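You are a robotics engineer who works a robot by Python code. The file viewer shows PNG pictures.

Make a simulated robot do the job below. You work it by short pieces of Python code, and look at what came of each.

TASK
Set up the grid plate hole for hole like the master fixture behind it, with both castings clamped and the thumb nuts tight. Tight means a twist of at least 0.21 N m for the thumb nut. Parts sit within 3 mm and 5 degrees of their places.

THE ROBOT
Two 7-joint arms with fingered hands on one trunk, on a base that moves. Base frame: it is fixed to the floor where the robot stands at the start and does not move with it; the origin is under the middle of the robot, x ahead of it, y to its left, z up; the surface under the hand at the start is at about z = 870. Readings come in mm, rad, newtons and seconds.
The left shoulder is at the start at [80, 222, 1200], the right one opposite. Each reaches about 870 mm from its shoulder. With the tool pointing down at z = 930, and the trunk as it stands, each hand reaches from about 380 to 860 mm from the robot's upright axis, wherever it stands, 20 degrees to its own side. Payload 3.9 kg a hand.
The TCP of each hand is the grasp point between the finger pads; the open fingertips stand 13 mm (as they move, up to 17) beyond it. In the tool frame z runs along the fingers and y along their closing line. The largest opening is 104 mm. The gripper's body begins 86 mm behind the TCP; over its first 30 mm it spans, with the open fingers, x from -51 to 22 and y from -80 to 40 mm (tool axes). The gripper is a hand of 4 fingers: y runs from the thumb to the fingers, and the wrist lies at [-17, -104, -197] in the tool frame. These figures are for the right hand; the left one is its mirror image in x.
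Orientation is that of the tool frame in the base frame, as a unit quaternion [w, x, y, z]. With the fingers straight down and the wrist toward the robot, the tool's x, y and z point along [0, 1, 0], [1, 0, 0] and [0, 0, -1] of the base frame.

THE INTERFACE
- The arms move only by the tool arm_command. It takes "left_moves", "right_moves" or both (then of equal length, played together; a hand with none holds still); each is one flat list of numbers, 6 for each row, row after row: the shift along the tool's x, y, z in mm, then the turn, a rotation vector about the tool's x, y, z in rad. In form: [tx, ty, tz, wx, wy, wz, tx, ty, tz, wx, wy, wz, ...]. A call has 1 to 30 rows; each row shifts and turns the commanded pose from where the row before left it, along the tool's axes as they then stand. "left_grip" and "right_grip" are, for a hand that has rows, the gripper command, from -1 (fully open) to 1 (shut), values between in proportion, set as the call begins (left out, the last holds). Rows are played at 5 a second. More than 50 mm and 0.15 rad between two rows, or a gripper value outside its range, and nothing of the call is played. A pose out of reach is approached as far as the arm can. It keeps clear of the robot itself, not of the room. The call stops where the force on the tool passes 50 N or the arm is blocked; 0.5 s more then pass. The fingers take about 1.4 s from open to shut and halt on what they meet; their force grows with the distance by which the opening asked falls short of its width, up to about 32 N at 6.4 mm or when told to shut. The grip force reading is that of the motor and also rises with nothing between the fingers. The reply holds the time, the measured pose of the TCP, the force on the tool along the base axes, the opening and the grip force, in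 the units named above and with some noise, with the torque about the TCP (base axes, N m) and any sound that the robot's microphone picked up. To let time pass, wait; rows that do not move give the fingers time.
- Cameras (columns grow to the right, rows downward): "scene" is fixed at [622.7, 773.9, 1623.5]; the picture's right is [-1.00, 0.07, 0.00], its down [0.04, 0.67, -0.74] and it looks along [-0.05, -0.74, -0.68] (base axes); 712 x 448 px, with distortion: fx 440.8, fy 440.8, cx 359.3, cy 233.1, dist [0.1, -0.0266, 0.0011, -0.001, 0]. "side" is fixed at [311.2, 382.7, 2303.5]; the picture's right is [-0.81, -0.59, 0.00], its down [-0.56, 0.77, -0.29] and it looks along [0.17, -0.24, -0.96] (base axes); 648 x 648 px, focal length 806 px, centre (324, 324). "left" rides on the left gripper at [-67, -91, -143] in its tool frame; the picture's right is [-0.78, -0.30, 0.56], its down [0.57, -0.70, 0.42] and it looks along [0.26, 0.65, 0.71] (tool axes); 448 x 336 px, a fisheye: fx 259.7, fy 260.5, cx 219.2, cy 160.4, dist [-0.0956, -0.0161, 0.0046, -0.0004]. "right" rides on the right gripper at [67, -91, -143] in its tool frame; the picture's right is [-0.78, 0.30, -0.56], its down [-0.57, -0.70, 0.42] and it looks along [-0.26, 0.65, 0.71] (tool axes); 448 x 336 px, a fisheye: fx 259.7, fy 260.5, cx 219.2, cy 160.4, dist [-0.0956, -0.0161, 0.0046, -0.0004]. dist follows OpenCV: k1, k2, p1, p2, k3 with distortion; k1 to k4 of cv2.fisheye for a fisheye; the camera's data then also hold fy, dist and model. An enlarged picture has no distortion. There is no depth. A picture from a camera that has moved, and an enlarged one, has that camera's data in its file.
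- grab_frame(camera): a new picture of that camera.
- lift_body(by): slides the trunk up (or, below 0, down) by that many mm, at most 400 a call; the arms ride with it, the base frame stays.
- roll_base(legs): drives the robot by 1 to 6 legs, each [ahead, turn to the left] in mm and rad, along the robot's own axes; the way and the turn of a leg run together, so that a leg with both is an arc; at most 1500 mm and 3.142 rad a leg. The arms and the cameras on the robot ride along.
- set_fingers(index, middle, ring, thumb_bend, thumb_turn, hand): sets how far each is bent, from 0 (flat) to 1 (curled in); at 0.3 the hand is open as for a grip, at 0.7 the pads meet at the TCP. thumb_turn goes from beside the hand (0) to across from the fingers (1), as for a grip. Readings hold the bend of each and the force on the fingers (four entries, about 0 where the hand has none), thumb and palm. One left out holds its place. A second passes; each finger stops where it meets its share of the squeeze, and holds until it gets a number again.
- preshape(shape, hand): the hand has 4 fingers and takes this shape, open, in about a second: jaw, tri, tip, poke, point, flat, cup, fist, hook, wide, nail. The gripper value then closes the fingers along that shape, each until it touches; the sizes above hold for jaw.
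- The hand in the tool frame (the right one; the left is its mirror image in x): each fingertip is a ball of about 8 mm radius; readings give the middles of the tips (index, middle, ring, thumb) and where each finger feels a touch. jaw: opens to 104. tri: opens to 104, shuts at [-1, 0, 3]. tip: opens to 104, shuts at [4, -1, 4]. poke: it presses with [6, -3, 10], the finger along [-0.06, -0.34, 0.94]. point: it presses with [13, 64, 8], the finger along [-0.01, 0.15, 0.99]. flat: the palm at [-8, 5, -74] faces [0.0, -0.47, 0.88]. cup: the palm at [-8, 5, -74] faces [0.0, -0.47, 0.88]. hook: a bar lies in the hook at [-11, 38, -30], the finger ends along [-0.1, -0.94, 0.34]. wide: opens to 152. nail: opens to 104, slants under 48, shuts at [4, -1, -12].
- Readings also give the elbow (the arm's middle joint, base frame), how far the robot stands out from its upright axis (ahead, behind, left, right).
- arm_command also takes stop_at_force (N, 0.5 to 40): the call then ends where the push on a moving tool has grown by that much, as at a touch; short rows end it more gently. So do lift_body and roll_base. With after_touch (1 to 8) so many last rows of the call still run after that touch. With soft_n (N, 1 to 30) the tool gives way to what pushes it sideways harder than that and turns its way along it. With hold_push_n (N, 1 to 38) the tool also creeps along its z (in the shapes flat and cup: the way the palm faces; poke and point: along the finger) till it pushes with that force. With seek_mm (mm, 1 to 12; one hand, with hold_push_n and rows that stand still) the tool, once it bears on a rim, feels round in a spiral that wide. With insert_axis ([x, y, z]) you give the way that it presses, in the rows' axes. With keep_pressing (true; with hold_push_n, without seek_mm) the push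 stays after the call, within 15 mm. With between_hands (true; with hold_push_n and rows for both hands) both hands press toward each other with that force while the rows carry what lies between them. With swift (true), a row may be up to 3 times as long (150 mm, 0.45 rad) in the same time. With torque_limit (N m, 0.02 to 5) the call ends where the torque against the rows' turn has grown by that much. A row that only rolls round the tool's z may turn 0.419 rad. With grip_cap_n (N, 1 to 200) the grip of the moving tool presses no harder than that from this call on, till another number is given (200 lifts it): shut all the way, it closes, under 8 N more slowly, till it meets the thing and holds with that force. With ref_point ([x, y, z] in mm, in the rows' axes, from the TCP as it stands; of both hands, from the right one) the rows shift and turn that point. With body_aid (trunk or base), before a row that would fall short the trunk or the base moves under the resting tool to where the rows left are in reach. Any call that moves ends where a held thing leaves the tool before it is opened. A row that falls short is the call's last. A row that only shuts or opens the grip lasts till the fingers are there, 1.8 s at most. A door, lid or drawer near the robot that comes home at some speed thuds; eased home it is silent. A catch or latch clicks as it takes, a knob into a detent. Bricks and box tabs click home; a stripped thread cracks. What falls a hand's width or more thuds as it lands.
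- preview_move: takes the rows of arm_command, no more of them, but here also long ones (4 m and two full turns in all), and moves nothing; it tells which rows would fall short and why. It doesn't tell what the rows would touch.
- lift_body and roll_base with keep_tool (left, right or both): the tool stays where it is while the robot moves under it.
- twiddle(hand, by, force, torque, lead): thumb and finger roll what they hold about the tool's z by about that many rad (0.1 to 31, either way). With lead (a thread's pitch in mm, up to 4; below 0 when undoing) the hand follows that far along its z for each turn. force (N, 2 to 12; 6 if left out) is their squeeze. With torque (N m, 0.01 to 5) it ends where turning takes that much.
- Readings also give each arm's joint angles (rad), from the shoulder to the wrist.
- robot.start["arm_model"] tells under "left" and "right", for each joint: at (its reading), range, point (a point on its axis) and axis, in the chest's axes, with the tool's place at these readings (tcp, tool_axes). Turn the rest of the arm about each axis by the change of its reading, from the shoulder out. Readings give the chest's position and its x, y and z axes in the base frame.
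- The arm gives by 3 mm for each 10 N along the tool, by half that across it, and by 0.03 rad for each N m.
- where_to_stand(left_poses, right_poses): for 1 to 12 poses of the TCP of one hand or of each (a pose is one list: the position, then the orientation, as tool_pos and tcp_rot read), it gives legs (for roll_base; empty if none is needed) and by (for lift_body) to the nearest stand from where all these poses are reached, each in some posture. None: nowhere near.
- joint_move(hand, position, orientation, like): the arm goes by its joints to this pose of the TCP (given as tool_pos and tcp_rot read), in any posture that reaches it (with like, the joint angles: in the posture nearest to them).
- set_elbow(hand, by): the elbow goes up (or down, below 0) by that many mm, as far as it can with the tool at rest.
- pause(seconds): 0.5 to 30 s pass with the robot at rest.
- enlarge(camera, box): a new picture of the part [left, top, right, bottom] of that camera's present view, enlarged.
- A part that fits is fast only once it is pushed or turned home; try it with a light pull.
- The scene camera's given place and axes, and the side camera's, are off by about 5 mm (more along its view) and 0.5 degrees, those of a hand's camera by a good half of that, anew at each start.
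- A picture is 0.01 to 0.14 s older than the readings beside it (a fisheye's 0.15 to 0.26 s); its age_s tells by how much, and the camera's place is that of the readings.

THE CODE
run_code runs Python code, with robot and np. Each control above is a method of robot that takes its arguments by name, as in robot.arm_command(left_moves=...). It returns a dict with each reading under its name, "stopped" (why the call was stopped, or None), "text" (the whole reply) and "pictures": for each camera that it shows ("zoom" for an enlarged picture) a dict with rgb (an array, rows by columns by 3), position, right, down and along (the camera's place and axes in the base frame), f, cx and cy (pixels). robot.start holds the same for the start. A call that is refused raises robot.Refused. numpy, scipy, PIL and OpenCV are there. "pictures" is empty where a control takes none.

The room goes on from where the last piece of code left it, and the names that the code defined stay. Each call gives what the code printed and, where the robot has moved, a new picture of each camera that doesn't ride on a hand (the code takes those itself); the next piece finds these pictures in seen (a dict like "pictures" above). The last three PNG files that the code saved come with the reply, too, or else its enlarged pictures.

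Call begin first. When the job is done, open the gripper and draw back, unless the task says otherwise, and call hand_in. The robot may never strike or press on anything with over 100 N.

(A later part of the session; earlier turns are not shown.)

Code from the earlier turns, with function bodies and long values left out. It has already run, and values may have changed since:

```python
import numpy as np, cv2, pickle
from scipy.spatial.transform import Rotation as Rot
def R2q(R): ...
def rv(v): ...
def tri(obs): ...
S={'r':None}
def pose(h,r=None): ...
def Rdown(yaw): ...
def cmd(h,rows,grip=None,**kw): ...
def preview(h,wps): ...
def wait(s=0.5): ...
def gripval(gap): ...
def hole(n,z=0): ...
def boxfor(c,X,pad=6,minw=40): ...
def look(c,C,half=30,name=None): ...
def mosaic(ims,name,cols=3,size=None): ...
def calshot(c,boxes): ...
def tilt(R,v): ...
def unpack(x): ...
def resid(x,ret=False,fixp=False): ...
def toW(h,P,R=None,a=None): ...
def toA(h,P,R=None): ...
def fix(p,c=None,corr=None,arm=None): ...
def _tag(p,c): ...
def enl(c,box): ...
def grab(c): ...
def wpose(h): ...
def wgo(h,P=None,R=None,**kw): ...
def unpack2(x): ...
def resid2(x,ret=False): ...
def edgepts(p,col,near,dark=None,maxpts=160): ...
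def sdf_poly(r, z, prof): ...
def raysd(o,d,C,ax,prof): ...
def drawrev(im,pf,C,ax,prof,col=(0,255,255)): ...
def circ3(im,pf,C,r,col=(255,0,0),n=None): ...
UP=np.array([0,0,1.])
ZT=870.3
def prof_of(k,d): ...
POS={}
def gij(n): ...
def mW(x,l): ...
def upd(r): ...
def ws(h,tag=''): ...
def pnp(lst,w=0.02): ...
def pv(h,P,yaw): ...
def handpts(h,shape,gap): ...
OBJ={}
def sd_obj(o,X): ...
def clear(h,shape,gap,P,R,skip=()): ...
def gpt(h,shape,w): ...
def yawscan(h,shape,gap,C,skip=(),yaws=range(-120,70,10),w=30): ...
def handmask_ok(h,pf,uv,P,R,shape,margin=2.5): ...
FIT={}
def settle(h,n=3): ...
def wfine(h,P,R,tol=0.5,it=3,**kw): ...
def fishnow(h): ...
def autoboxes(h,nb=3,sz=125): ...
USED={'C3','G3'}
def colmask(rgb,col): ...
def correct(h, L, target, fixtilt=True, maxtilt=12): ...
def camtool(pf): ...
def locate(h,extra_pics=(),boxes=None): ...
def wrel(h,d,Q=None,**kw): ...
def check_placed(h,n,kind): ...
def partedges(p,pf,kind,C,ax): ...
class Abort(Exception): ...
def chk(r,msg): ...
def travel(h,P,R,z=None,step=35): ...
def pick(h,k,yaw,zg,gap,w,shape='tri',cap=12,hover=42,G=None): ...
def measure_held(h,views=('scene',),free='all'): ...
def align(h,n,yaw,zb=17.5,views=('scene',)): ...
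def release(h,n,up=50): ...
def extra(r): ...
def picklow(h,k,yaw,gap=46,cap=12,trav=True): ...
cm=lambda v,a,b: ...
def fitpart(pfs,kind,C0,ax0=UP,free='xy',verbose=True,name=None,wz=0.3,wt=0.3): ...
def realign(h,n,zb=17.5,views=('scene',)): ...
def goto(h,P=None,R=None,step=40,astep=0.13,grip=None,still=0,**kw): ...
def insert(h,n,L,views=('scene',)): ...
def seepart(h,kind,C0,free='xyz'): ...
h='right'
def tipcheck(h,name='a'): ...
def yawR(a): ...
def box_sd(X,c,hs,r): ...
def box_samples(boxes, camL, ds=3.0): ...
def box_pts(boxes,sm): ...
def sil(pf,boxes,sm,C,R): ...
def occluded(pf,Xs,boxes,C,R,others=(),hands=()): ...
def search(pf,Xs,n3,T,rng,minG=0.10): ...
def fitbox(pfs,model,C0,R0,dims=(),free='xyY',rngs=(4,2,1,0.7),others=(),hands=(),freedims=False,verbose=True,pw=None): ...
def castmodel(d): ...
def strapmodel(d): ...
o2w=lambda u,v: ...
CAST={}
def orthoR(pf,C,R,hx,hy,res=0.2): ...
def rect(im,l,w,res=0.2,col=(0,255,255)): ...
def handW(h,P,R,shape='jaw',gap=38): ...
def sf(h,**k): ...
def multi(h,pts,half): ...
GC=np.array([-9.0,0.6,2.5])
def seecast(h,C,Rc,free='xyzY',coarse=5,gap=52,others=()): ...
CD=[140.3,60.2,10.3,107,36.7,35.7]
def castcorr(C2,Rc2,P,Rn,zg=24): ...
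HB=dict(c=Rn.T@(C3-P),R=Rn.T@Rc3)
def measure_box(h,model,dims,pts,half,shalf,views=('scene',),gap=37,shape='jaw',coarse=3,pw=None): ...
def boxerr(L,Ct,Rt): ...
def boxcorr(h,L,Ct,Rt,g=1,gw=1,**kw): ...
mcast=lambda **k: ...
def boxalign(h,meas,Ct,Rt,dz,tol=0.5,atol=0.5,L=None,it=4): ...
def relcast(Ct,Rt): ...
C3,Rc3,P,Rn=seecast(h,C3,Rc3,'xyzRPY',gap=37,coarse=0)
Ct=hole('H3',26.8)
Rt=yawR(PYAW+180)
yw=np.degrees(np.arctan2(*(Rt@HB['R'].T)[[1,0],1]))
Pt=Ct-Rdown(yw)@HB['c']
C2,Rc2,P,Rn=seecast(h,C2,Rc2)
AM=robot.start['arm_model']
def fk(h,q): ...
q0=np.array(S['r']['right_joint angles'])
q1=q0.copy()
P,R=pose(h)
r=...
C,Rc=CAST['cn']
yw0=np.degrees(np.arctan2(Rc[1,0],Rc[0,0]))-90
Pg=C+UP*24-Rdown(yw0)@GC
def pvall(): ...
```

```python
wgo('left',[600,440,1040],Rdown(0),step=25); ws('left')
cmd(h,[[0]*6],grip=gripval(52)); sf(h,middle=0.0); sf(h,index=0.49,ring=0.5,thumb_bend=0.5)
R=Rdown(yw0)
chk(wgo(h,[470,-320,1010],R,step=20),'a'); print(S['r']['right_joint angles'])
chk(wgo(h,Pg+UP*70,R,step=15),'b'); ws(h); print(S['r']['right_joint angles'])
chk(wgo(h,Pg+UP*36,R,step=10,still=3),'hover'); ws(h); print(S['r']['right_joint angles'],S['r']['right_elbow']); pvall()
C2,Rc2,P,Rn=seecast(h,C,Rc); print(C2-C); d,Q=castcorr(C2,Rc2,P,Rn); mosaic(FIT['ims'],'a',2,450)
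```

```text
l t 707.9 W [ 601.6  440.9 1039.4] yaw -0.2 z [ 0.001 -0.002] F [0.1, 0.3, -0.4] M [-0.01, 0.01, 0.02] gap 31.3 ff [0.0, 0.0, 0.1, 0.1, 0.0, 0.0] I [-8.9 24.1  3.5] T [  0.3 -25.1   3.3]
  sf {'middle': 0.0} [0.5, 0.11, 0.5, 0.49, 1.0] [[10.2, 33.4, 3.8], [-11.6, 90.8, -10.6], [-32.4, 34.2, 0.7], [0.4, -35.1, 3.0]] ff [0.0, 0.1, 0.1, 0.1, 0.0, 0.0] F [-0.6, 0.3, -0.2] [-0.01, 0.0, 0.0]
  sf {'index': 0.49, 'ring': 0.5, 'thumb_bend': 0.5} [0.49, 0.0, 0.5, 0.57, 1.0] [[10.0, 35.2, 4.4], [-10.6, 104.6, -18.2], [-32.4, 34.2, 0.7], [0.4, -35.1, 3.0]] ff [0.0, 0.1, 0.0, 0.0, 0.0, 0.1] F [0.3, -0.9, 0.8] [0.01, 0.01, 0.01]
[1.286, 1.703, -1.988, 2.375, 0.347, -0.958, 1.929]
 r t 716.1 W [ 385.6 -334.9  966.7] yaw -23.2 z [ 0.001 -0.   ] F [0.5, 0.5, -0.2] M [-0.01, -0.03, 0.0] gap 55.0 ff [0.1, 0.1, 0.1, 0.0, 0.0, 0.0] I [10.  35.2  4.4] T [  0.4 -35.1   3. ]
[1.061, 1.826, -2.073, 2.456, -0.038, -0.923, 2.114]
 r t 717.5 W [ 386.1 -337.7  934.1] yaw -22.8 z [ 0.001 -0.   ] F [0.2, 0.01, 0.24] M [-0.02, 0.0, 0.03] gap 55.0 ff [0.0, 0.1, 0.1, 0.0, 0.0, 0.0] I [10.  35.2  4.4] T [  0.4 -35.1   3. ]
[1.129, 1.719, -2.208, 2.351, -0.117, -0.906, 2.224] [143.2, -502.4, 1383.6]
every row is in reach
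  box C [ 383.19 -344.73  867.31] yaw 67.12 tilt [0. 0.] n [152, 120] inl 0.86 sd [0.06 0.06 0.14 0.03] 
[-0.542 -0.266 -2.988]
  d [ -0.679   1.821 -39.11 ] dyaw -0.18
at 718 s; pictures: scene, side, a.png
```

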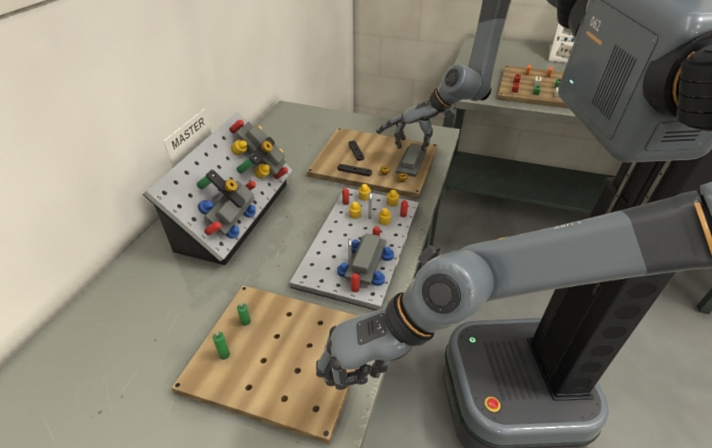

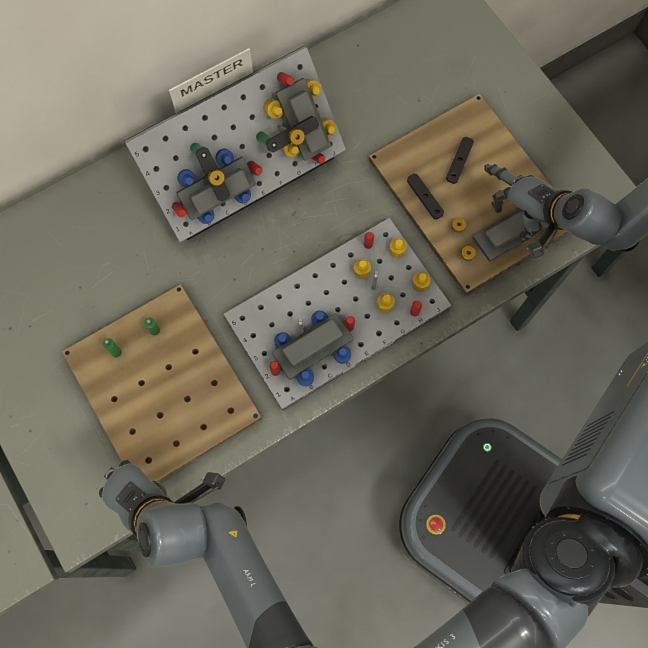

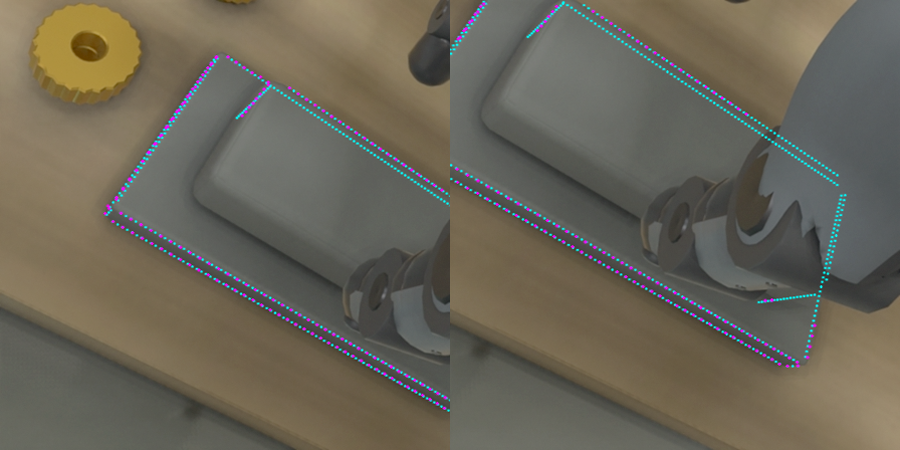

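```python
wrel(h,[d[0],d[1],0],Q,step=5,still=1); chk(wrel(h,[0,0,d[2]+2],step=5,stop_at_force=4),'desc'); settle(h); ws(h)
C2,Rc2,P,Rn=seecast(h,C2,Rc2); d,Q=castcorr(C2,Rc2,P,Rn)
if np.linalg.norm(d)>6: raise Abort('off')
wrel(h,[0.7*d[0],0.7*d[1],0.6*d[2]],step=3,still=2)
sf(h,index=0.7,ring=0.7,thumb_bend=0.7); wait(1); ws(h)
r=wrel(h,[0,0,8],step=1.5,still=4); ws(h); chk(wrel(h,[0,0,32],step=5,still=3),'up'); ws(h); print(S['r']['right_fingertips'])
P,Rn=wpose(h); C3,Rc3,P,Rn=seecast(h,P+Rn@HB['c'],Rn@HB['R'],'xyzY',gap=37); C3,Rc3,P,Rn=seecast(h,C3,Rc3,'xyzY',gap=37); C3,Rc3,P,Rn=seecast(h,C3,Rc3,'xyzRPY',gap=37,coarse=0)
HB.update(c=Rn.T@(C3-P),R=Rn.T@Rc3); print(HB['c'],np.degrees(Rot.from_matrix(HB['R']@np.diag([1,-1,-1.])).as_rotvec()))
mosaic(FIT['ims']+[look('scene',C3+UP*30,90)],'a',3,390)
yw=np.degrees(np.arctan2(*(Rt@HB['R'].T)[[1,0],1])); Pt=Ct-Rdown(yw)@HB['c']
W1=(np.array([420,-330,985.]),Rdown(-15)); W2=(np.array([490,-270,1030.]),Rdown(25)); W3=(np.r_[Pt[:2],1030],Rdown(yw))
print(yw,preview(h,[toA(h,*w) for w in [W1,W2,W3,(Pt,Rdown(yw))]])['text'])
```

```text
r t 720.6 W [ 388.4 -336.1  894.4] yaw -22.8 z [ 0.001 -0.   ] F [0.09, -0.17, 0.19] M [0.01, -0.03, 0.02] gap 55.0 ff [0.0, 0.0, 0.0, 0.0, 0.0, 0.1] I [10.  35.2  4.4] T [  0.4 -35.1   3. ]
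  box C [ 383.26 -343.21  868.61] yaw 67.09 tilt [0. 0.] n [109, 50] inl 0.91 sd [0.08 0.06 0.16 0.04] 
  d [-0.037 -0.09  -0.495] dyaw -0.11
  sf {'index': 0.7, 'ring': 0.7, 'thumb_bend': 0.7} [0.51, 0.0, 0.54, 0.37, 0.99] [[9.6, 27.8, 7.8], [-10.6, 104.6, -18.2], [-32.0, 24.6, 4.5], [3.1, -21.9, 6.3]] ff [7.6, 0.0, 7.5, 0.0, 15.0, 0.0] F [-1.0, 0.4, 5.4] [-0.09, -0.04, 0.14]
 r t 723.5 W [ 386.6 -334.9  897.4] yaw -22.8 z [ 0.006 -0.004] F [-0.38, -0.65, 5.99] M [-0.08, -0.03, 0.18] gap 34.6 ff [7.7, 0.0, 7.5, 0.0, 15.0, 0.1] I [ 9.6 27.8  7.8] T [  3.1 -21.9   6.3]
 r t 725.5 W [ 387.1 -336.2  903.1] yaw -23.1 z [0.    0.001] F [-0.18, 0.15, -5.18] M [0.05, -0.03, -0.02] gap 34.9 ff [8.5, 0.1, 5.6, 0.1, 14.2, 0.0] I [ 9.6 27.8  7.8] T [  4.4 -22.3   5.8]
 r t 727.6 W [ 387.  -335.8  935.1] yaw -23.1 z [0.    0.001] F [0.19, -0.08, -5.29] M [0.06, -0.01, -0.02] gap 35.0 ff [8.5, 0.0, 5.4, 0.0, 14.1, 0.0] I [ 9.6 27.8  7.8] T [  4.4 -22.3   5.8]
[[9.6, 27.8, 7.8], [-10.6, 104.6, -18.2], [-31.2, 23.9, 4.4], [4.4, -22.3, 5.8]]
  box C [ 388.58 -344.21  906.79] yaw 59.68 tilt [-1.21  1.37] n [107, 71] inl 0.95 sd [0.11 0.08 0.26 0.03] 
  box C [ 388.51 -344.21  906.87] yaw 59.67 tilt [-1.21  1.37] n [106, 71] inl 0.93 sd [0.09 0.07 0.21 0.03] 
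  box C [ 388.65 -344.14  906.56] yaw 59.86 tilt [-1.25  0.89] n [107, 71] inl 0.95 sd [0.11 0.09 0.25 0.26 0.14 0.1 ] 
[-7.188  2.947 29.779] [-1.494 -0.221  6.922]
74.92434939087849 every row is in reach
right fingertips at the last pose, as now bent (base frame): [[509.0, -102.0, 920.0], [548.0, -33.0, 946.0], [546.0, -116.0, 923.0], [500.0, -151.0, 922.0]]
at 728 s; pictures: scene, side, a.png
```

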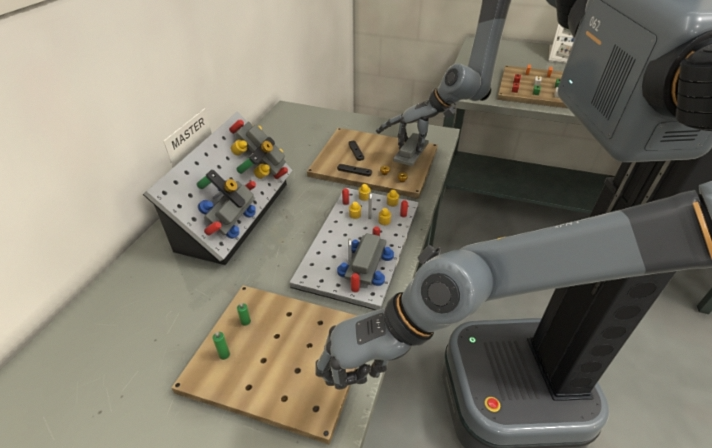

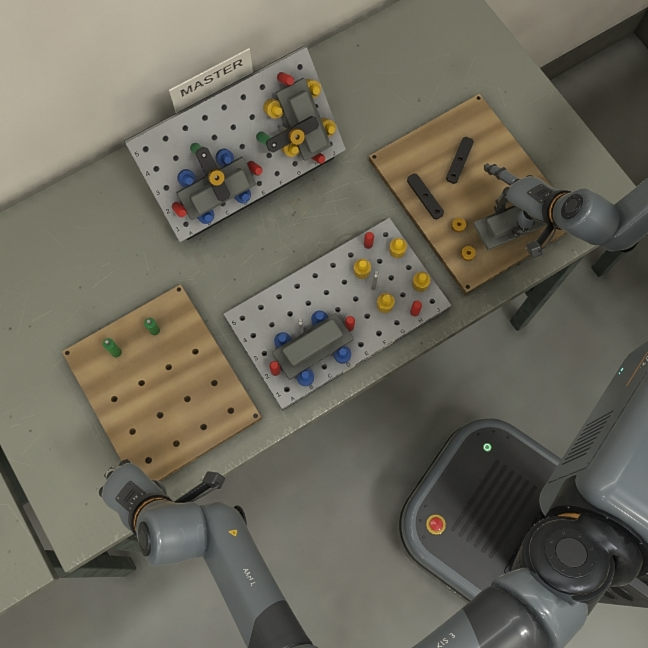

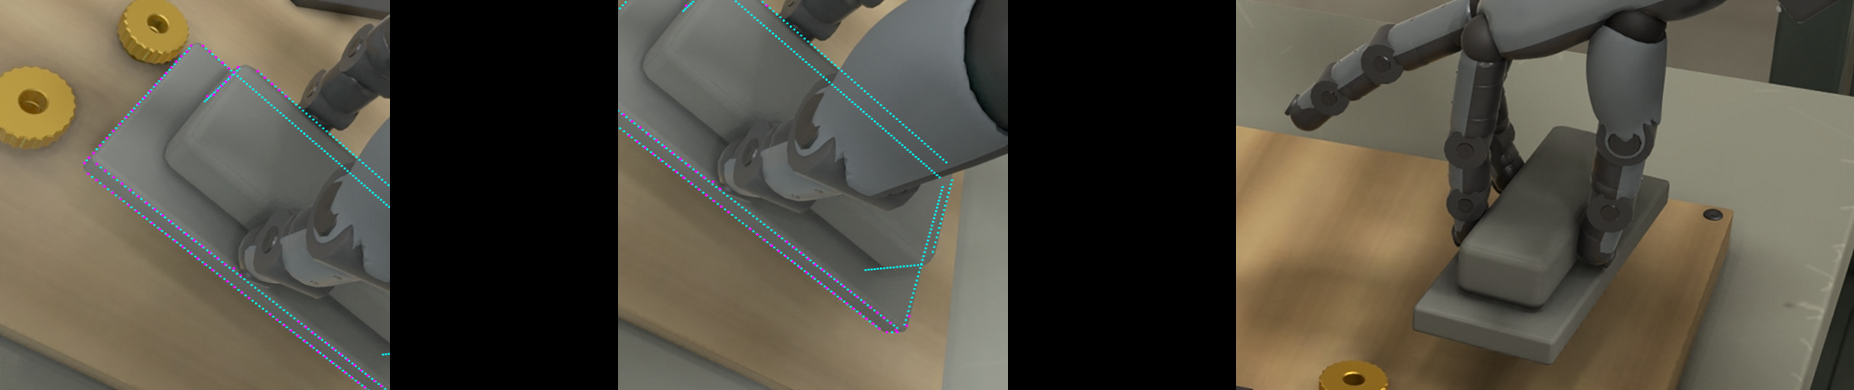

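```python
for w in [W1,W2,W3]:
    chk(wgo(h,*w,step=18,astep=0.08),'carry'); ws(h)
    if np.linalg.norm(wpose(h)[0]-w[0])>8: raise Abort('short')
chk(wgo(h,Pt+UP*68,Rdown(yw),step=10,still=3),'down'); ws(h); print(S['r']['right_fingertips'],S['r']['right_joint angles'])
L=mcast(coarse=4); boxerr(L,Ct,Rt); mosaic(FIT['ims']+[grab(h)],'a',2,480)
```

```text
r t 728.8 W [ 422.3 -330.2  985.7] yaw -15.3 z [-0.003  0.003] F [0.8, -0.9, -4.8] M [0.06, 0.01, -0.01] gap 35.0 ff [8.7, 0.1, 5.4, 0.0, 14.1, 0.0] I [ 9.6 27.8  7.8] T [  4.4 -22.3   5.8]
 r t 731.3 W [ 489.9 -268.6 1032.1] yaw 25.2 z [ 0.003 -0.001] F [0.7, 0.0, -5.1] M [0.03, 0.04, -0.05] gap 35.0 ff [8.8, 0.0, 5.3, 0.0, 14.1, 0.0] I [ 9.6 27.8  7.8] T [  4.4 -22.3   5.8]
 r t 734.0 W [ 506.2 -131.6 1027.7] yaw 75.0 z [-0.002 -0.006] F [0.4, -0.8, -5.9] M [0.0, 0.04, -0.01] gap 35.0 ff [8.7, 0.0, 5.4, 0.1, 14.1, 0.0] I [ 9.6 27.8  7.8] T [  4.4 -22.3   5.8]
 r t 735.4 W [ 509.4 -135.7  992.6] yaw 75.0 z [0.001 0.002] F [0.21, 0.07, -5.37] M [0.01, 0.08, 0.0] gap 35.0 ff [8.8, 0.0, 5.4, 0.1, 14.0, 0.1] I [ 9.6 27.8  7.8] T [  4.4 -22.3   5.8]
[[9.6, 27.8, 7.8], [-10.6, 104.6, -18.2], [-30.3, 23.1, 5.1], [4.4, -22.3, 5.8]] [1.525, 1.237, -1.885, 2.007, 1.963, -0.41, -0.606]
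  locate n 21 rms 0.057 dTCP [ 4.2  0.  -1.1] drot [-0.23  0.59  0.05]
  box C [ 519.82 -134.29  964.81] yaw 157.62 tilt [ 1.4  -0.98] n [105, 68, 168] inl 0.86 sd [0.07 0.07 0.07 0.17 0.08 0.03] 
  in tool [-6.484  2.207 29.212]
  err(part axes) [  4.15  -1.13 -67.73] rot deg [0.38 1.67 0.39]
at 735 s; pictures: scene, side, a.png
```

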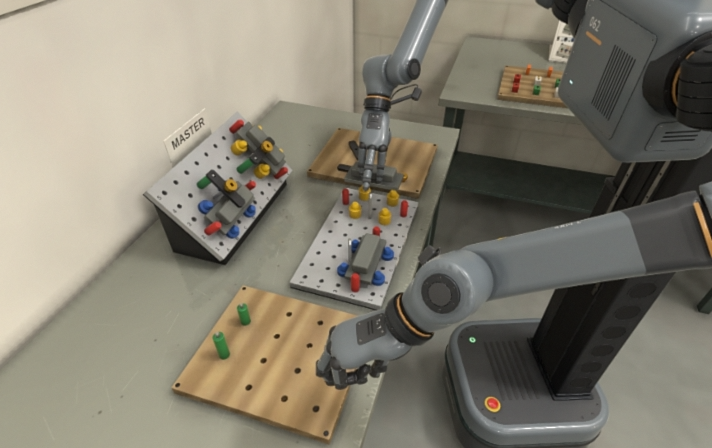

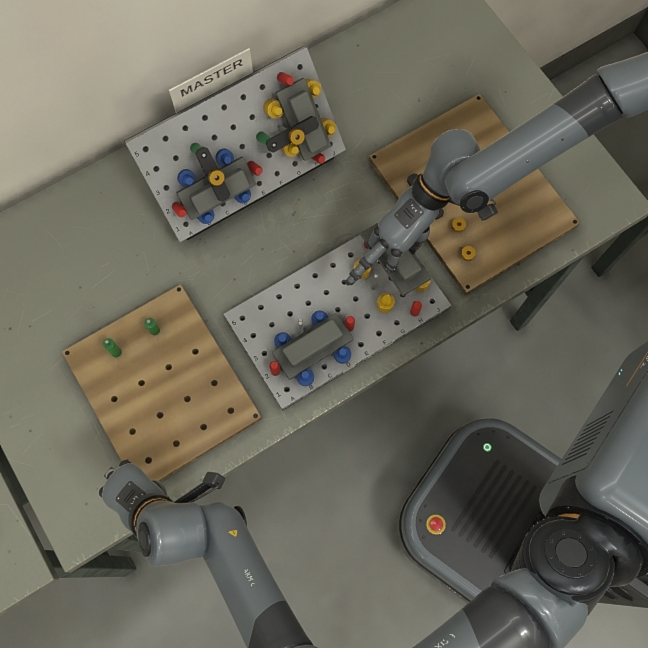

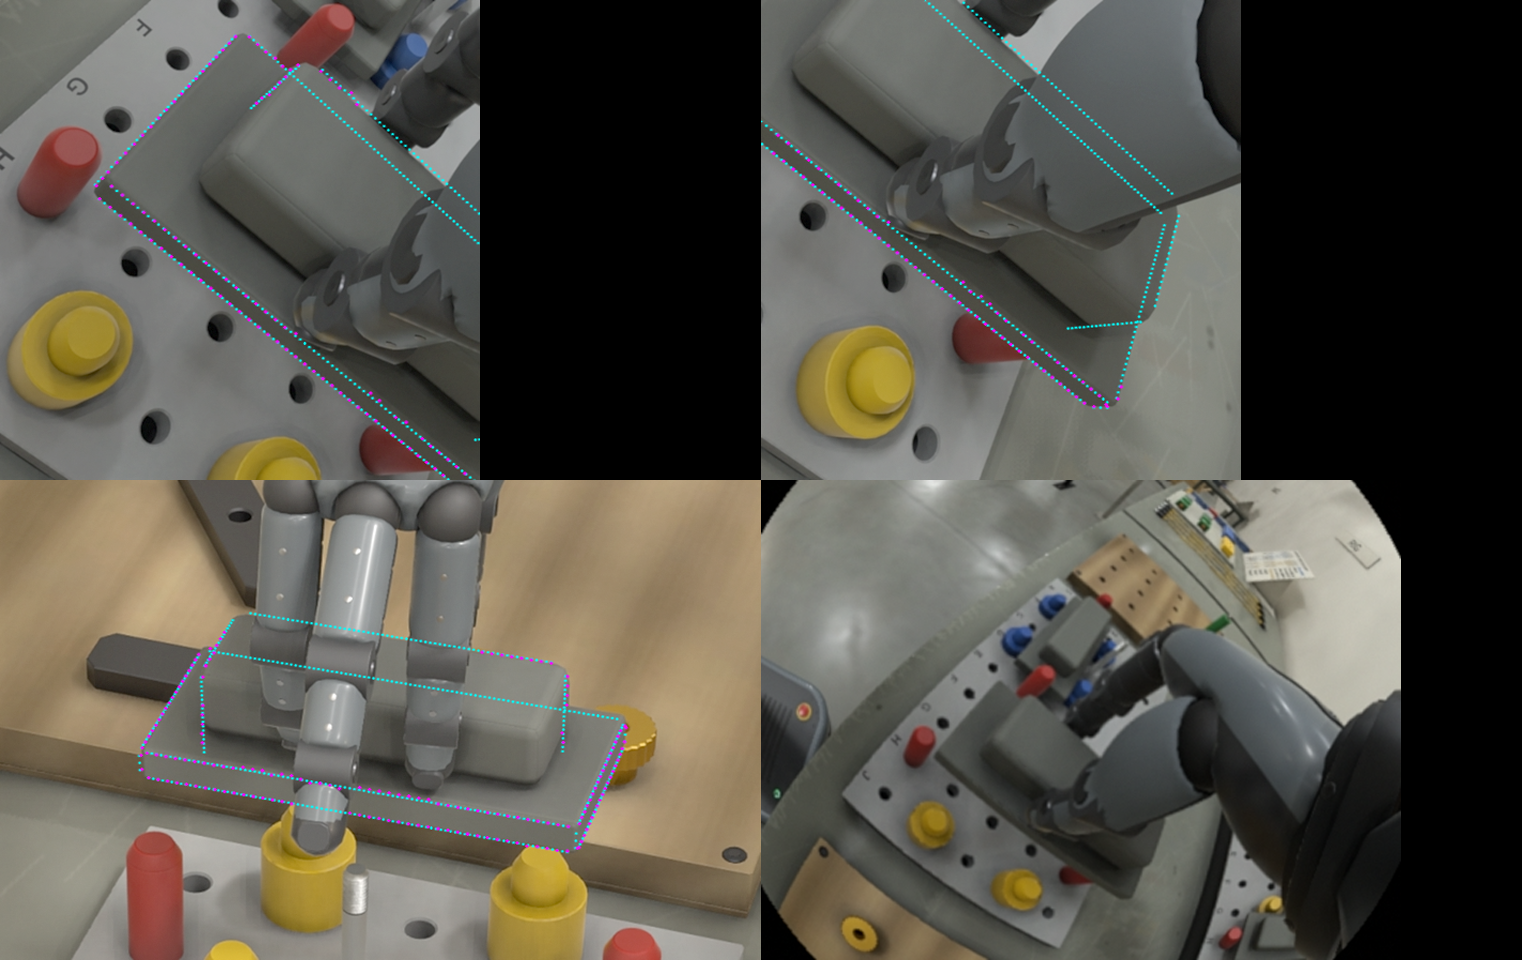

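```python
boxcorr(h,L,Ct+UP*64,Rt); L=boxalign(h,mcast,Ct,Rt,64,tol=1.2,atol=0.8,it=2)
chk(wrel(h,[0,0,Ct[2]+23-L['C'][2]],step=2.5,stop_at_force=3),'d1'); settle(h); ws(h)
L=boxalign(h,mcast,Ct,Rt,23,tol=0.7,atol=0.6); ws(h); mosaic(FIT['ims'],'a',2,450)
r=wrel(h,[0,0,Ct[2]-3-L['C'][2]],step=1.2,stop_at_force=6); settle(h,4); ws(h)
L=mcast(); e,w=boxerr(L,Ct,Rt); mosaic(FIT['ims'],'b',2,450)
```

```text
locate n 20 rms 0.065 dTCP [ 3.2  0.4 -0.7] drot [-0.15  0.48  0.15]
  box C [ 516.23 -131.19  960.56] yaw 158.09 tilt [0.42 0.34] n [101, 70, 178] inl 0.85 sd [0.05 0.07 0.06 0.15 0.07 0.03] 
  in tool [-6.588  2.216 29.517]
  err(part axes) [-0.35  0.41  0.51] rot deg [-0.47  0.26 -0.09]
 r t 741.2 W [ 504.2 -131.9  949.5] yaw 75.4 z [ 0.023 -0.015] F [0.19, 0.0, -5.41] M [-0.03, 0.04, 0.0] gap 35.0 ff [8.9, 0.0, 5.3, 0.1, 14.1, 0.1] I [ 9.6 27.8  7.8] T [  4.4 -22.3   5.8]
  locate n 12 rms 0.062 dTCP [ 2.7 -0.  -0.2] drot [-0.25  0.55  0.14]
  box C [ 515.15 -131.68  920.3 ] yaw 158.08 tilt [0.55 0.26] n [101, 68, 174] inl 0.85 sd [0.04 0.06 0.05 0.13 0.06 0.02] 
  in tool [-6.564  2.368 29.898]
  err(part axes) [-1.16 -0.46 -0.22] rot deg [-0.44  0.41 -0.08]
  locate n 11 rms 0.058 dTCP [2.3 0.4 1. ] drot [-0.32  0.45  0.03]
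  box C [ 516.57 -131.82  920.33] yaw 158.04 tilt [-0.02 -0.05] n [114, 67, 171] inl 0.80 sd [0.05 0.06 0.05 0.13 0.07 0.03] 
  in tool [-6.555  2.231 29.727]
  err(part axes) [ 0.21 -0.05 -0.25] rot deg [ 0.06  0.   -0.05]
 r t 742.1 W [ 505.5 -132.   948.1] yaw 75.4 z [ 0.034 -0.007] F [0.22, -0.39, -5.47] M [0.01, 0.03, -0.01] gap 35.0 ff [8.9, 0.1, 5.3, 0.0, 14.0, 0.1] I [ 9.6 27.8  7.8] T [  4.4 -22.3   5.8]
STOPPED stopped in row 22 (right hand): the force on the tool changed by as mu
 r t 748.1 W [ 506.  -132.4  925.6] yaw 75.5 z [ 0.036 -0.007] F [-0.36, -0.14, -3.82] M [0.06, 0.03, 0.0] gap 35.2 ff [8.8, 0.0, 5.4, 0.0, 14.6, 0.0] I [ 9.6 27.8  7.8] T [  4.4 -22.3   5.8]
  locate n 8 rms 0.066 dTCP [ 3.5  0.2 -0.1] drot [-0.24  0.7   0.15]
  box C [ 516.89 -131.48  897.23] yaw 157.75 tilt [-0.2  -0.41] n [93, 60, 141] inl 0.81 sd [0.06 0.07 0.06 0.14 0.08 0.03] 
  in tool [-6.354  2.094 29.219]
  err(part axes) [ 0.38  0.39 -0.15] rot deg [ 0.45 -0.03  0.25]
at 748 s; pictures: scene, side, a.png, b.png
```

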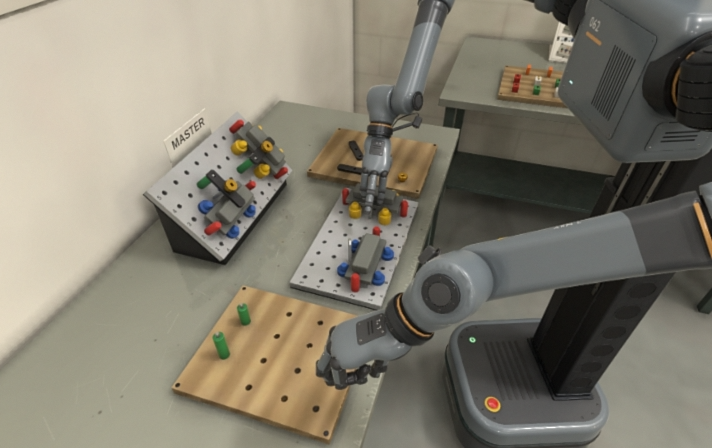

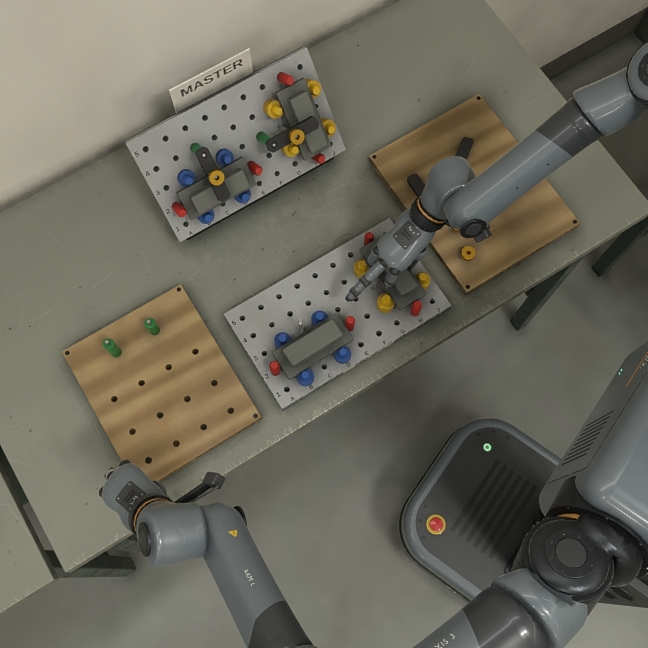

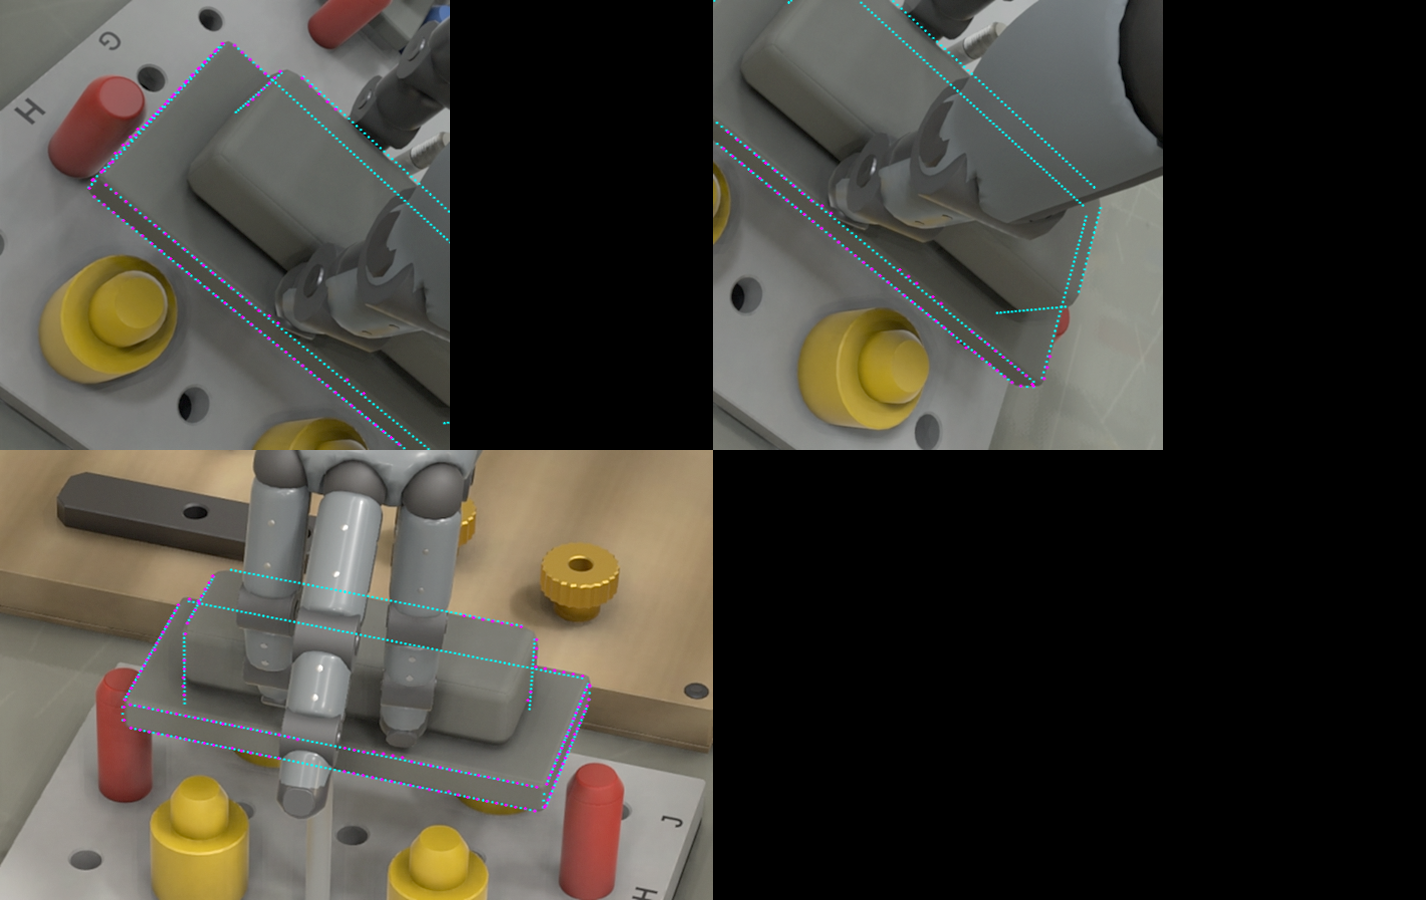

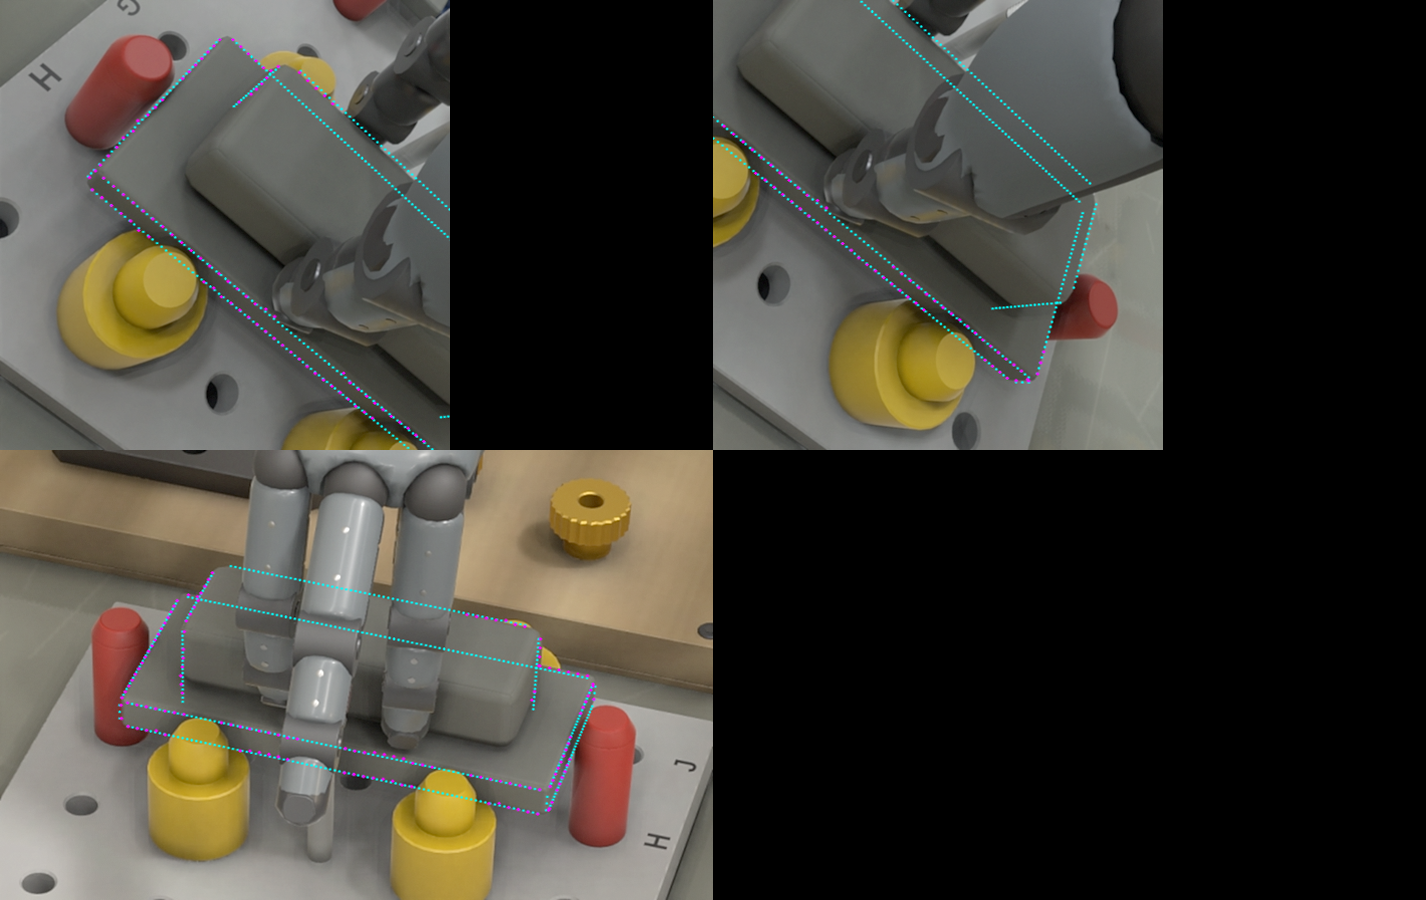

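```python
wrel(h,[0,0,-1.2],step=0.6,still=3); ws(h)
sf(h,index=0.48,ring=0.48,thumb_bend=0.48); wait(1); ws(h)
chk(wrel(h,[0,0,65],step=4,stop_at_force=3),'up'); settle(h); ws(h)
ps=multi(h,[Ct+Rt@[35,0,15],Ct+Rt@[-25,0,15]],65); Lc=locate(h,ps)
C,R=fitbox([Lc['app'](p) for p in ps]+[fix(look('scene',Ct+UP*12,90))],castmodel,Ct,Rt,CD,'xyzRPY',hands=[handW(h,Lc['P'],Lc['R'],'jaw',55)],others=list(OBJ.values()),coarse=2); print(Rt.T@(C-Ct)); mosaic(FIT['ims'],'b',2,450)
OBJ['cast2a']=('box',Ct+UP*5.5,Rt,(70,30,5.5)); OBJ['cast2b']=('box',Ct+UP*18,Rt,(54,18.5,18))
USED|={'B2','C2','D2','H2','H3','H4'}
for n,z in [('C4',39),('F3',53)]: print(n,yawscan('left','tri',32,hole(n,z),yaws=range(-120,41,10),w=18))
```

```text
r t 749.4 W [ 505.6 -132.3  925.4] yaw 75.5 z [ 0.037 -0.005] F [0.65, -0.55, -2.68] M [0.05, 0.02, -0.03] gap 35.2 ff [9.1, 0.0, 5.3, 0.0, 14.4, 0.0] I [ 9.6 27.8  7.8] T [  4.4 -22.3   5.8]
  sf {'index': 0.48, 'ring': 0.48, 'thumb_bend': 0.48} [0.47, 0.0, 0.48, 0.6, 0.97] [[10.2, 36.6, 5.2], [-10.6, 104.6, -18.2], [-33.1, 36.2, -0.3], [3.8, -28.9, 3.2]] ff [0.0, 0.1, 0.1, 0.0, 0.1, 0.1] F [0.7, 0.0, 0.3] [-0.03, 0.02, -0.02]
 r t 751.7 W [ 505.1 -132.1  925.6] yaw 75.5 z [ 0.036 -0.007] F [-0.01, 0.17, -0.22] M [-0.02, 0.04, -0.01] gap 50.8 ff [0.0, 0.0, 0.0, 0.0, 0.0, 0.0] I [10.5 36.2  4. ] T [  3.8 -28.9   3.2]
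 r t 756.1 W [ 505.4 -131.6  987.9] yaw 75.5 z [ 0.038 -0.007] F [0.13, -0.11, -0.17] M [0.03, 0.01, 0.0] gap 50.8 ff [0.0, 0.0, 0.0, 0.1, 0.1, 0.0] I [10.5 36.2  4. ] T [  3.8 -28.9   3.2]
  locate n 17 rms 0.081 dTCP [ 3.3 -1.1 -0.9] drot [-0.21  0.62  0.04]
  box C [ 516.74 -130.85  896.76] yaw 158.36 tilt [-0.68 -1.43] n [149, 100, 156] inl 0.86 sd [0.04 0.05 0.04 0.11 0.06 0.03] 
[-0.001 -0.914 -0.319]
C4 {-120: (18.3, 'D3'), -110: (21.9, 'D3'), -100: (25.7, 'D3'), -90: (23.9, 'studC3'), -80: (19.3, 'studC3'), -70: (14.5, 'studC3'), -60: (9.7, 'studC3'), -50: (5.2, 'studC3'), -40: (1.3, 'studC3'), -30: (-1.3, 'studC3'), -20: (-1.8, 'studC3'), -10: (0.1, 'studC3'), 0: (3.6, 'studC3'), 10: (7.9, 'studC3'), 20: (12.6, 'studC3'), 30: (11.9, 'studC3'), 40: (7.7, 'studC3')}
F3 {-120: (-8.6, 'studG3'), -110: (-3.9, 'studG3'), -100: (-10.6, 'studG3'), -90: (-9.0, 'studG3'), -80: (-2.3, 'studG3'), -70: (3.9, 'studG3'), -60: (9.4, 'studG3'), -50: (14.3, 'studG3'), -40: (15.8, 'G4'), -30: (18.3, 'G4'), -20: (21.9, 'G4'), -10: (25.7, 'G4'), 0: (23.9, 'studG3'), 10: (19.3, 'studG3'), 20: (14.5, 'studG3'), 30: (9.8, 'studG3'), 40: (5.3, 'studG3')}
at 756 s; pictures: scene, side, b.png
```

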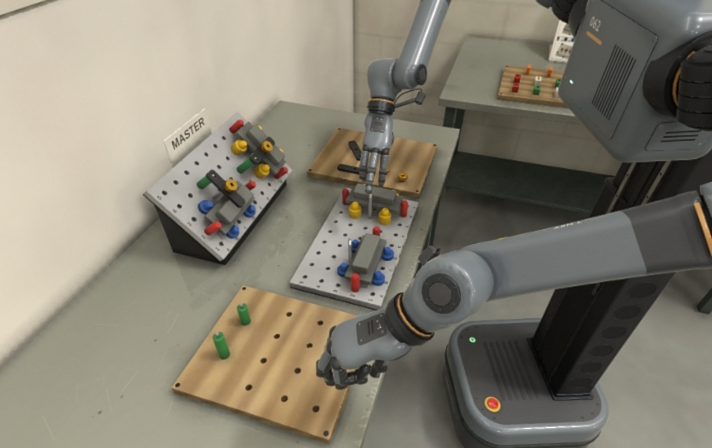

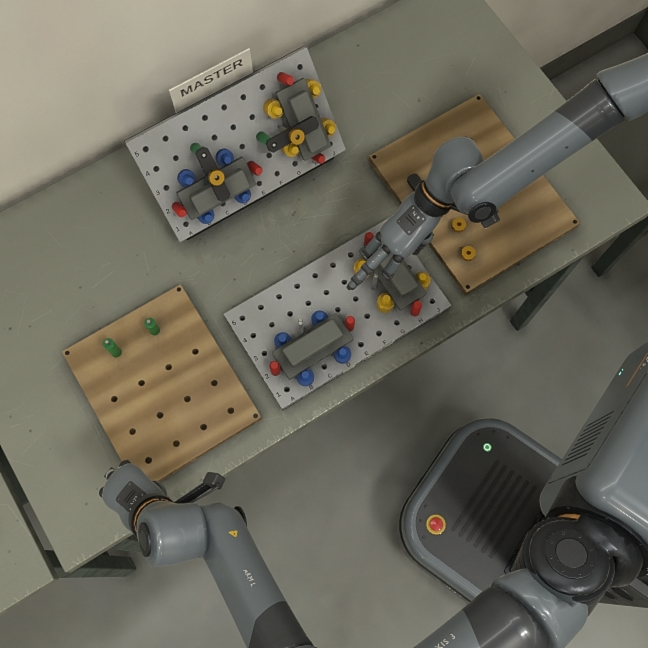

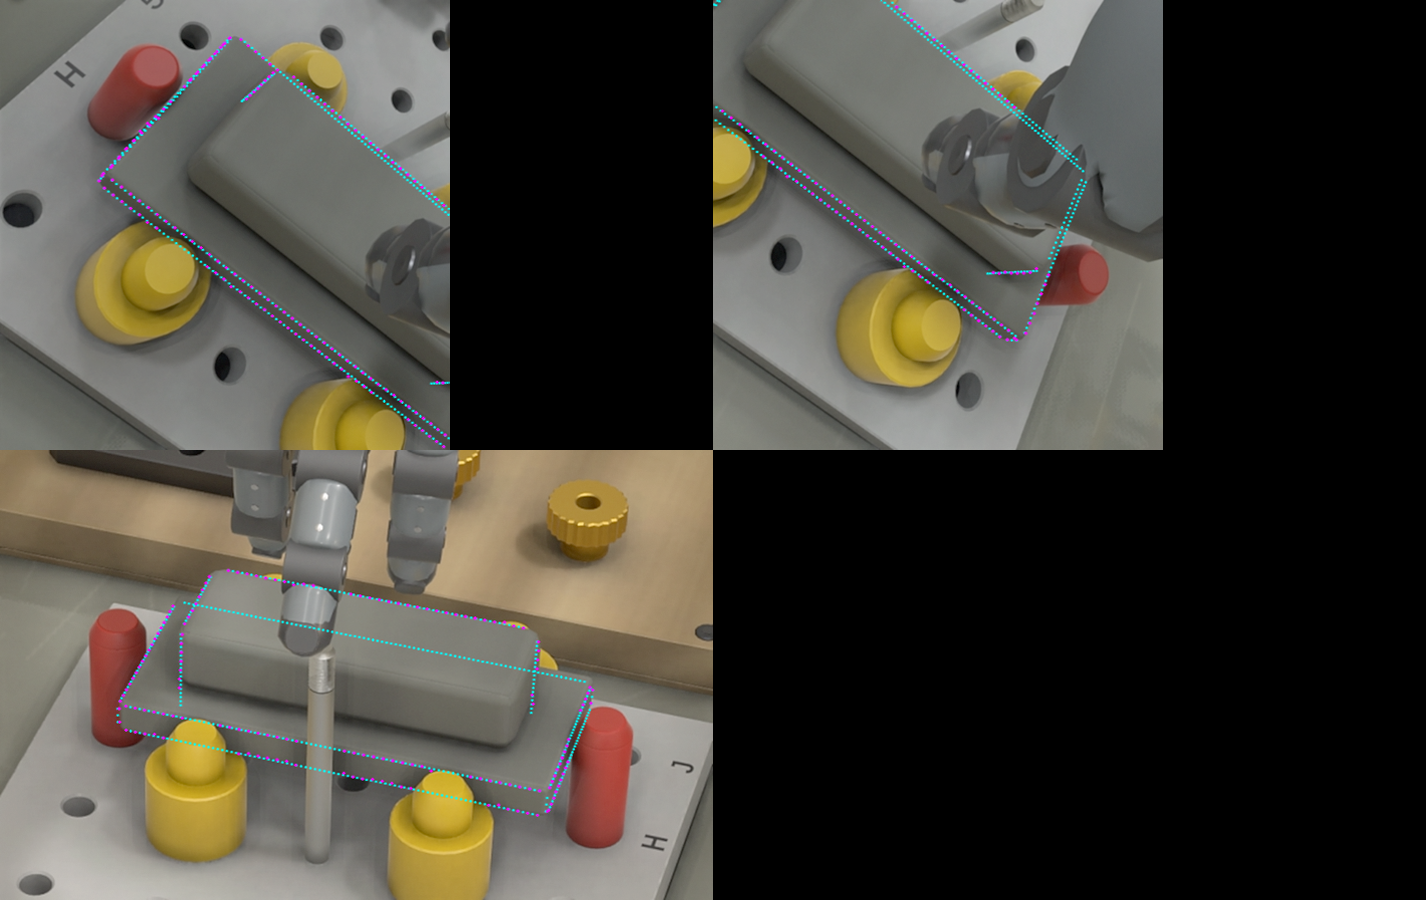

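```python
wrel(h,[0,0,60],step=20); upd(robot.preshape(shape='tri',hand='right')); cmd('right',[[0]*6],grip=gripval(40))
wgo('right',[560,-400,1290],Rdown(25),step=30); ws('right')
wgo('left',[640,380,1270],Rdown(0),step=30); ws('left')
upd(robot.lift_body(by=-200)); ws('right'); ws('left'); print(S['r']['chest position'],S['r']['left_elbow'],S['r']['right_elbow'])
h='left'
for k,z in [('g_s',40),('g_t',54)]:
    print(k,yawscan('left','tri',34,POS[k]+UP*z,[k],yaws=range(-30,31,10),w=18))
    for y in [-15,0,15]:
        t=preview(h,[toA(h,POS[k]+UP*(z+85),Rdown(y)),toA(h,POS[k]+UP*z,Rdown(y))])['text'].split('\n')[0]; print(k,y,t[:170])
```

```text
r t 763.4 W [ 559.2 -396.4 1289.9] yaw 24.9 z [-0.    -0.001] F [-0.1, 0.0, 0.5] M [0.01, 0.01, -0.01] gap 39.0 ff [0.0, 0.1, 0.0, 0.0, 0.0, 0.1] I [ 8.7 27.5  3.9] T [  0.3 -29.1   3.5]
 l t 765.8 W [ 644.   382.6 1268.1] yaw -0.2 z [ 0.001 -0.002] F [-0.5, -0.1, -0.1] M [0.01, -0.01, 0.03] gap 31.3 ff [0.1, 0.0, 0.0, 0.0, 0.0, 0.0] I [-8.9 24.1  3.5] T [  0.3 -25.1   3.3]
 r t 768.7 W [ 558.5 -394.5 1088.9] yaw 24.8 z [-0.    -0.001] F [0.0, -0.3, -0.6] M [0.0, -0.03, 0.0] gap 39.0 ff [0.0, 0.1, 0.1, 0.1, 0.0, 0.0] I [ 8.7 27.5  3.9] T [  0.3 -29.1   3.5]
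 l t 768.7 W [ 640.8  380.1 1068.6] yaw -0.2 z [ 0.002 -0.   ] F [0.7, -0.5, 0.4] M [-0.03, 0.0, -0.02] gap 31.3 ff [0.1, 0.1, 0.0, 0.0, 0.1, 0.0] I [-8.9 24.1  3.5] T [  0.3 -25.1   3.3]
[-0.8, -0.8, 1134.0] [193.2, 471.4, 1251.0] [123.9, -487.7, 1248.6]
g_s {-30: (34.9, 'g_t'), -20: (33.1, 'g_t'), -10: (29.3, 'g_t'), 0: (24.5, 'g_t'), 10: (21.6, 'g_t'), 20: (20.9, 'g_t'), 30: (22.3, 'g_t')}
g_s -15 every row is in reach
g_s 0 every row is in reach
g_s 15 every row is in reach
g_t {-30: (53.6, 'g_s'), -20: (58.5, 'g_s'), -10: (60.2, 'g_s'), 0: (56.2, 'g_s'), 10: (52.2, 'g_s'), 20: (48.5, 'g_s'), 30: (45.1, 'g_s')}
g_t -15 left hand would fall short: row 1, 2 (row 1: the arm is stretched; short by 22.0 mm and 0.017 rad; no clear posture reaches the last pose from here; it does with the base
g_t 0 left hand would fall short: row 1, 2 (row 1: the arm is stretched; short by 9.0 mm and 0.0 rad; no clear posture reaches the last pose from here; it does with the base 10
g_t 15 left hand would fall short: row 1, 2 (row 1: the arm is stretched; short by 4.0 mm and 0.0 rad; no clear posture reaches the last pose from here; it does with the base 10
at 769 s; pictures: scene, side
```

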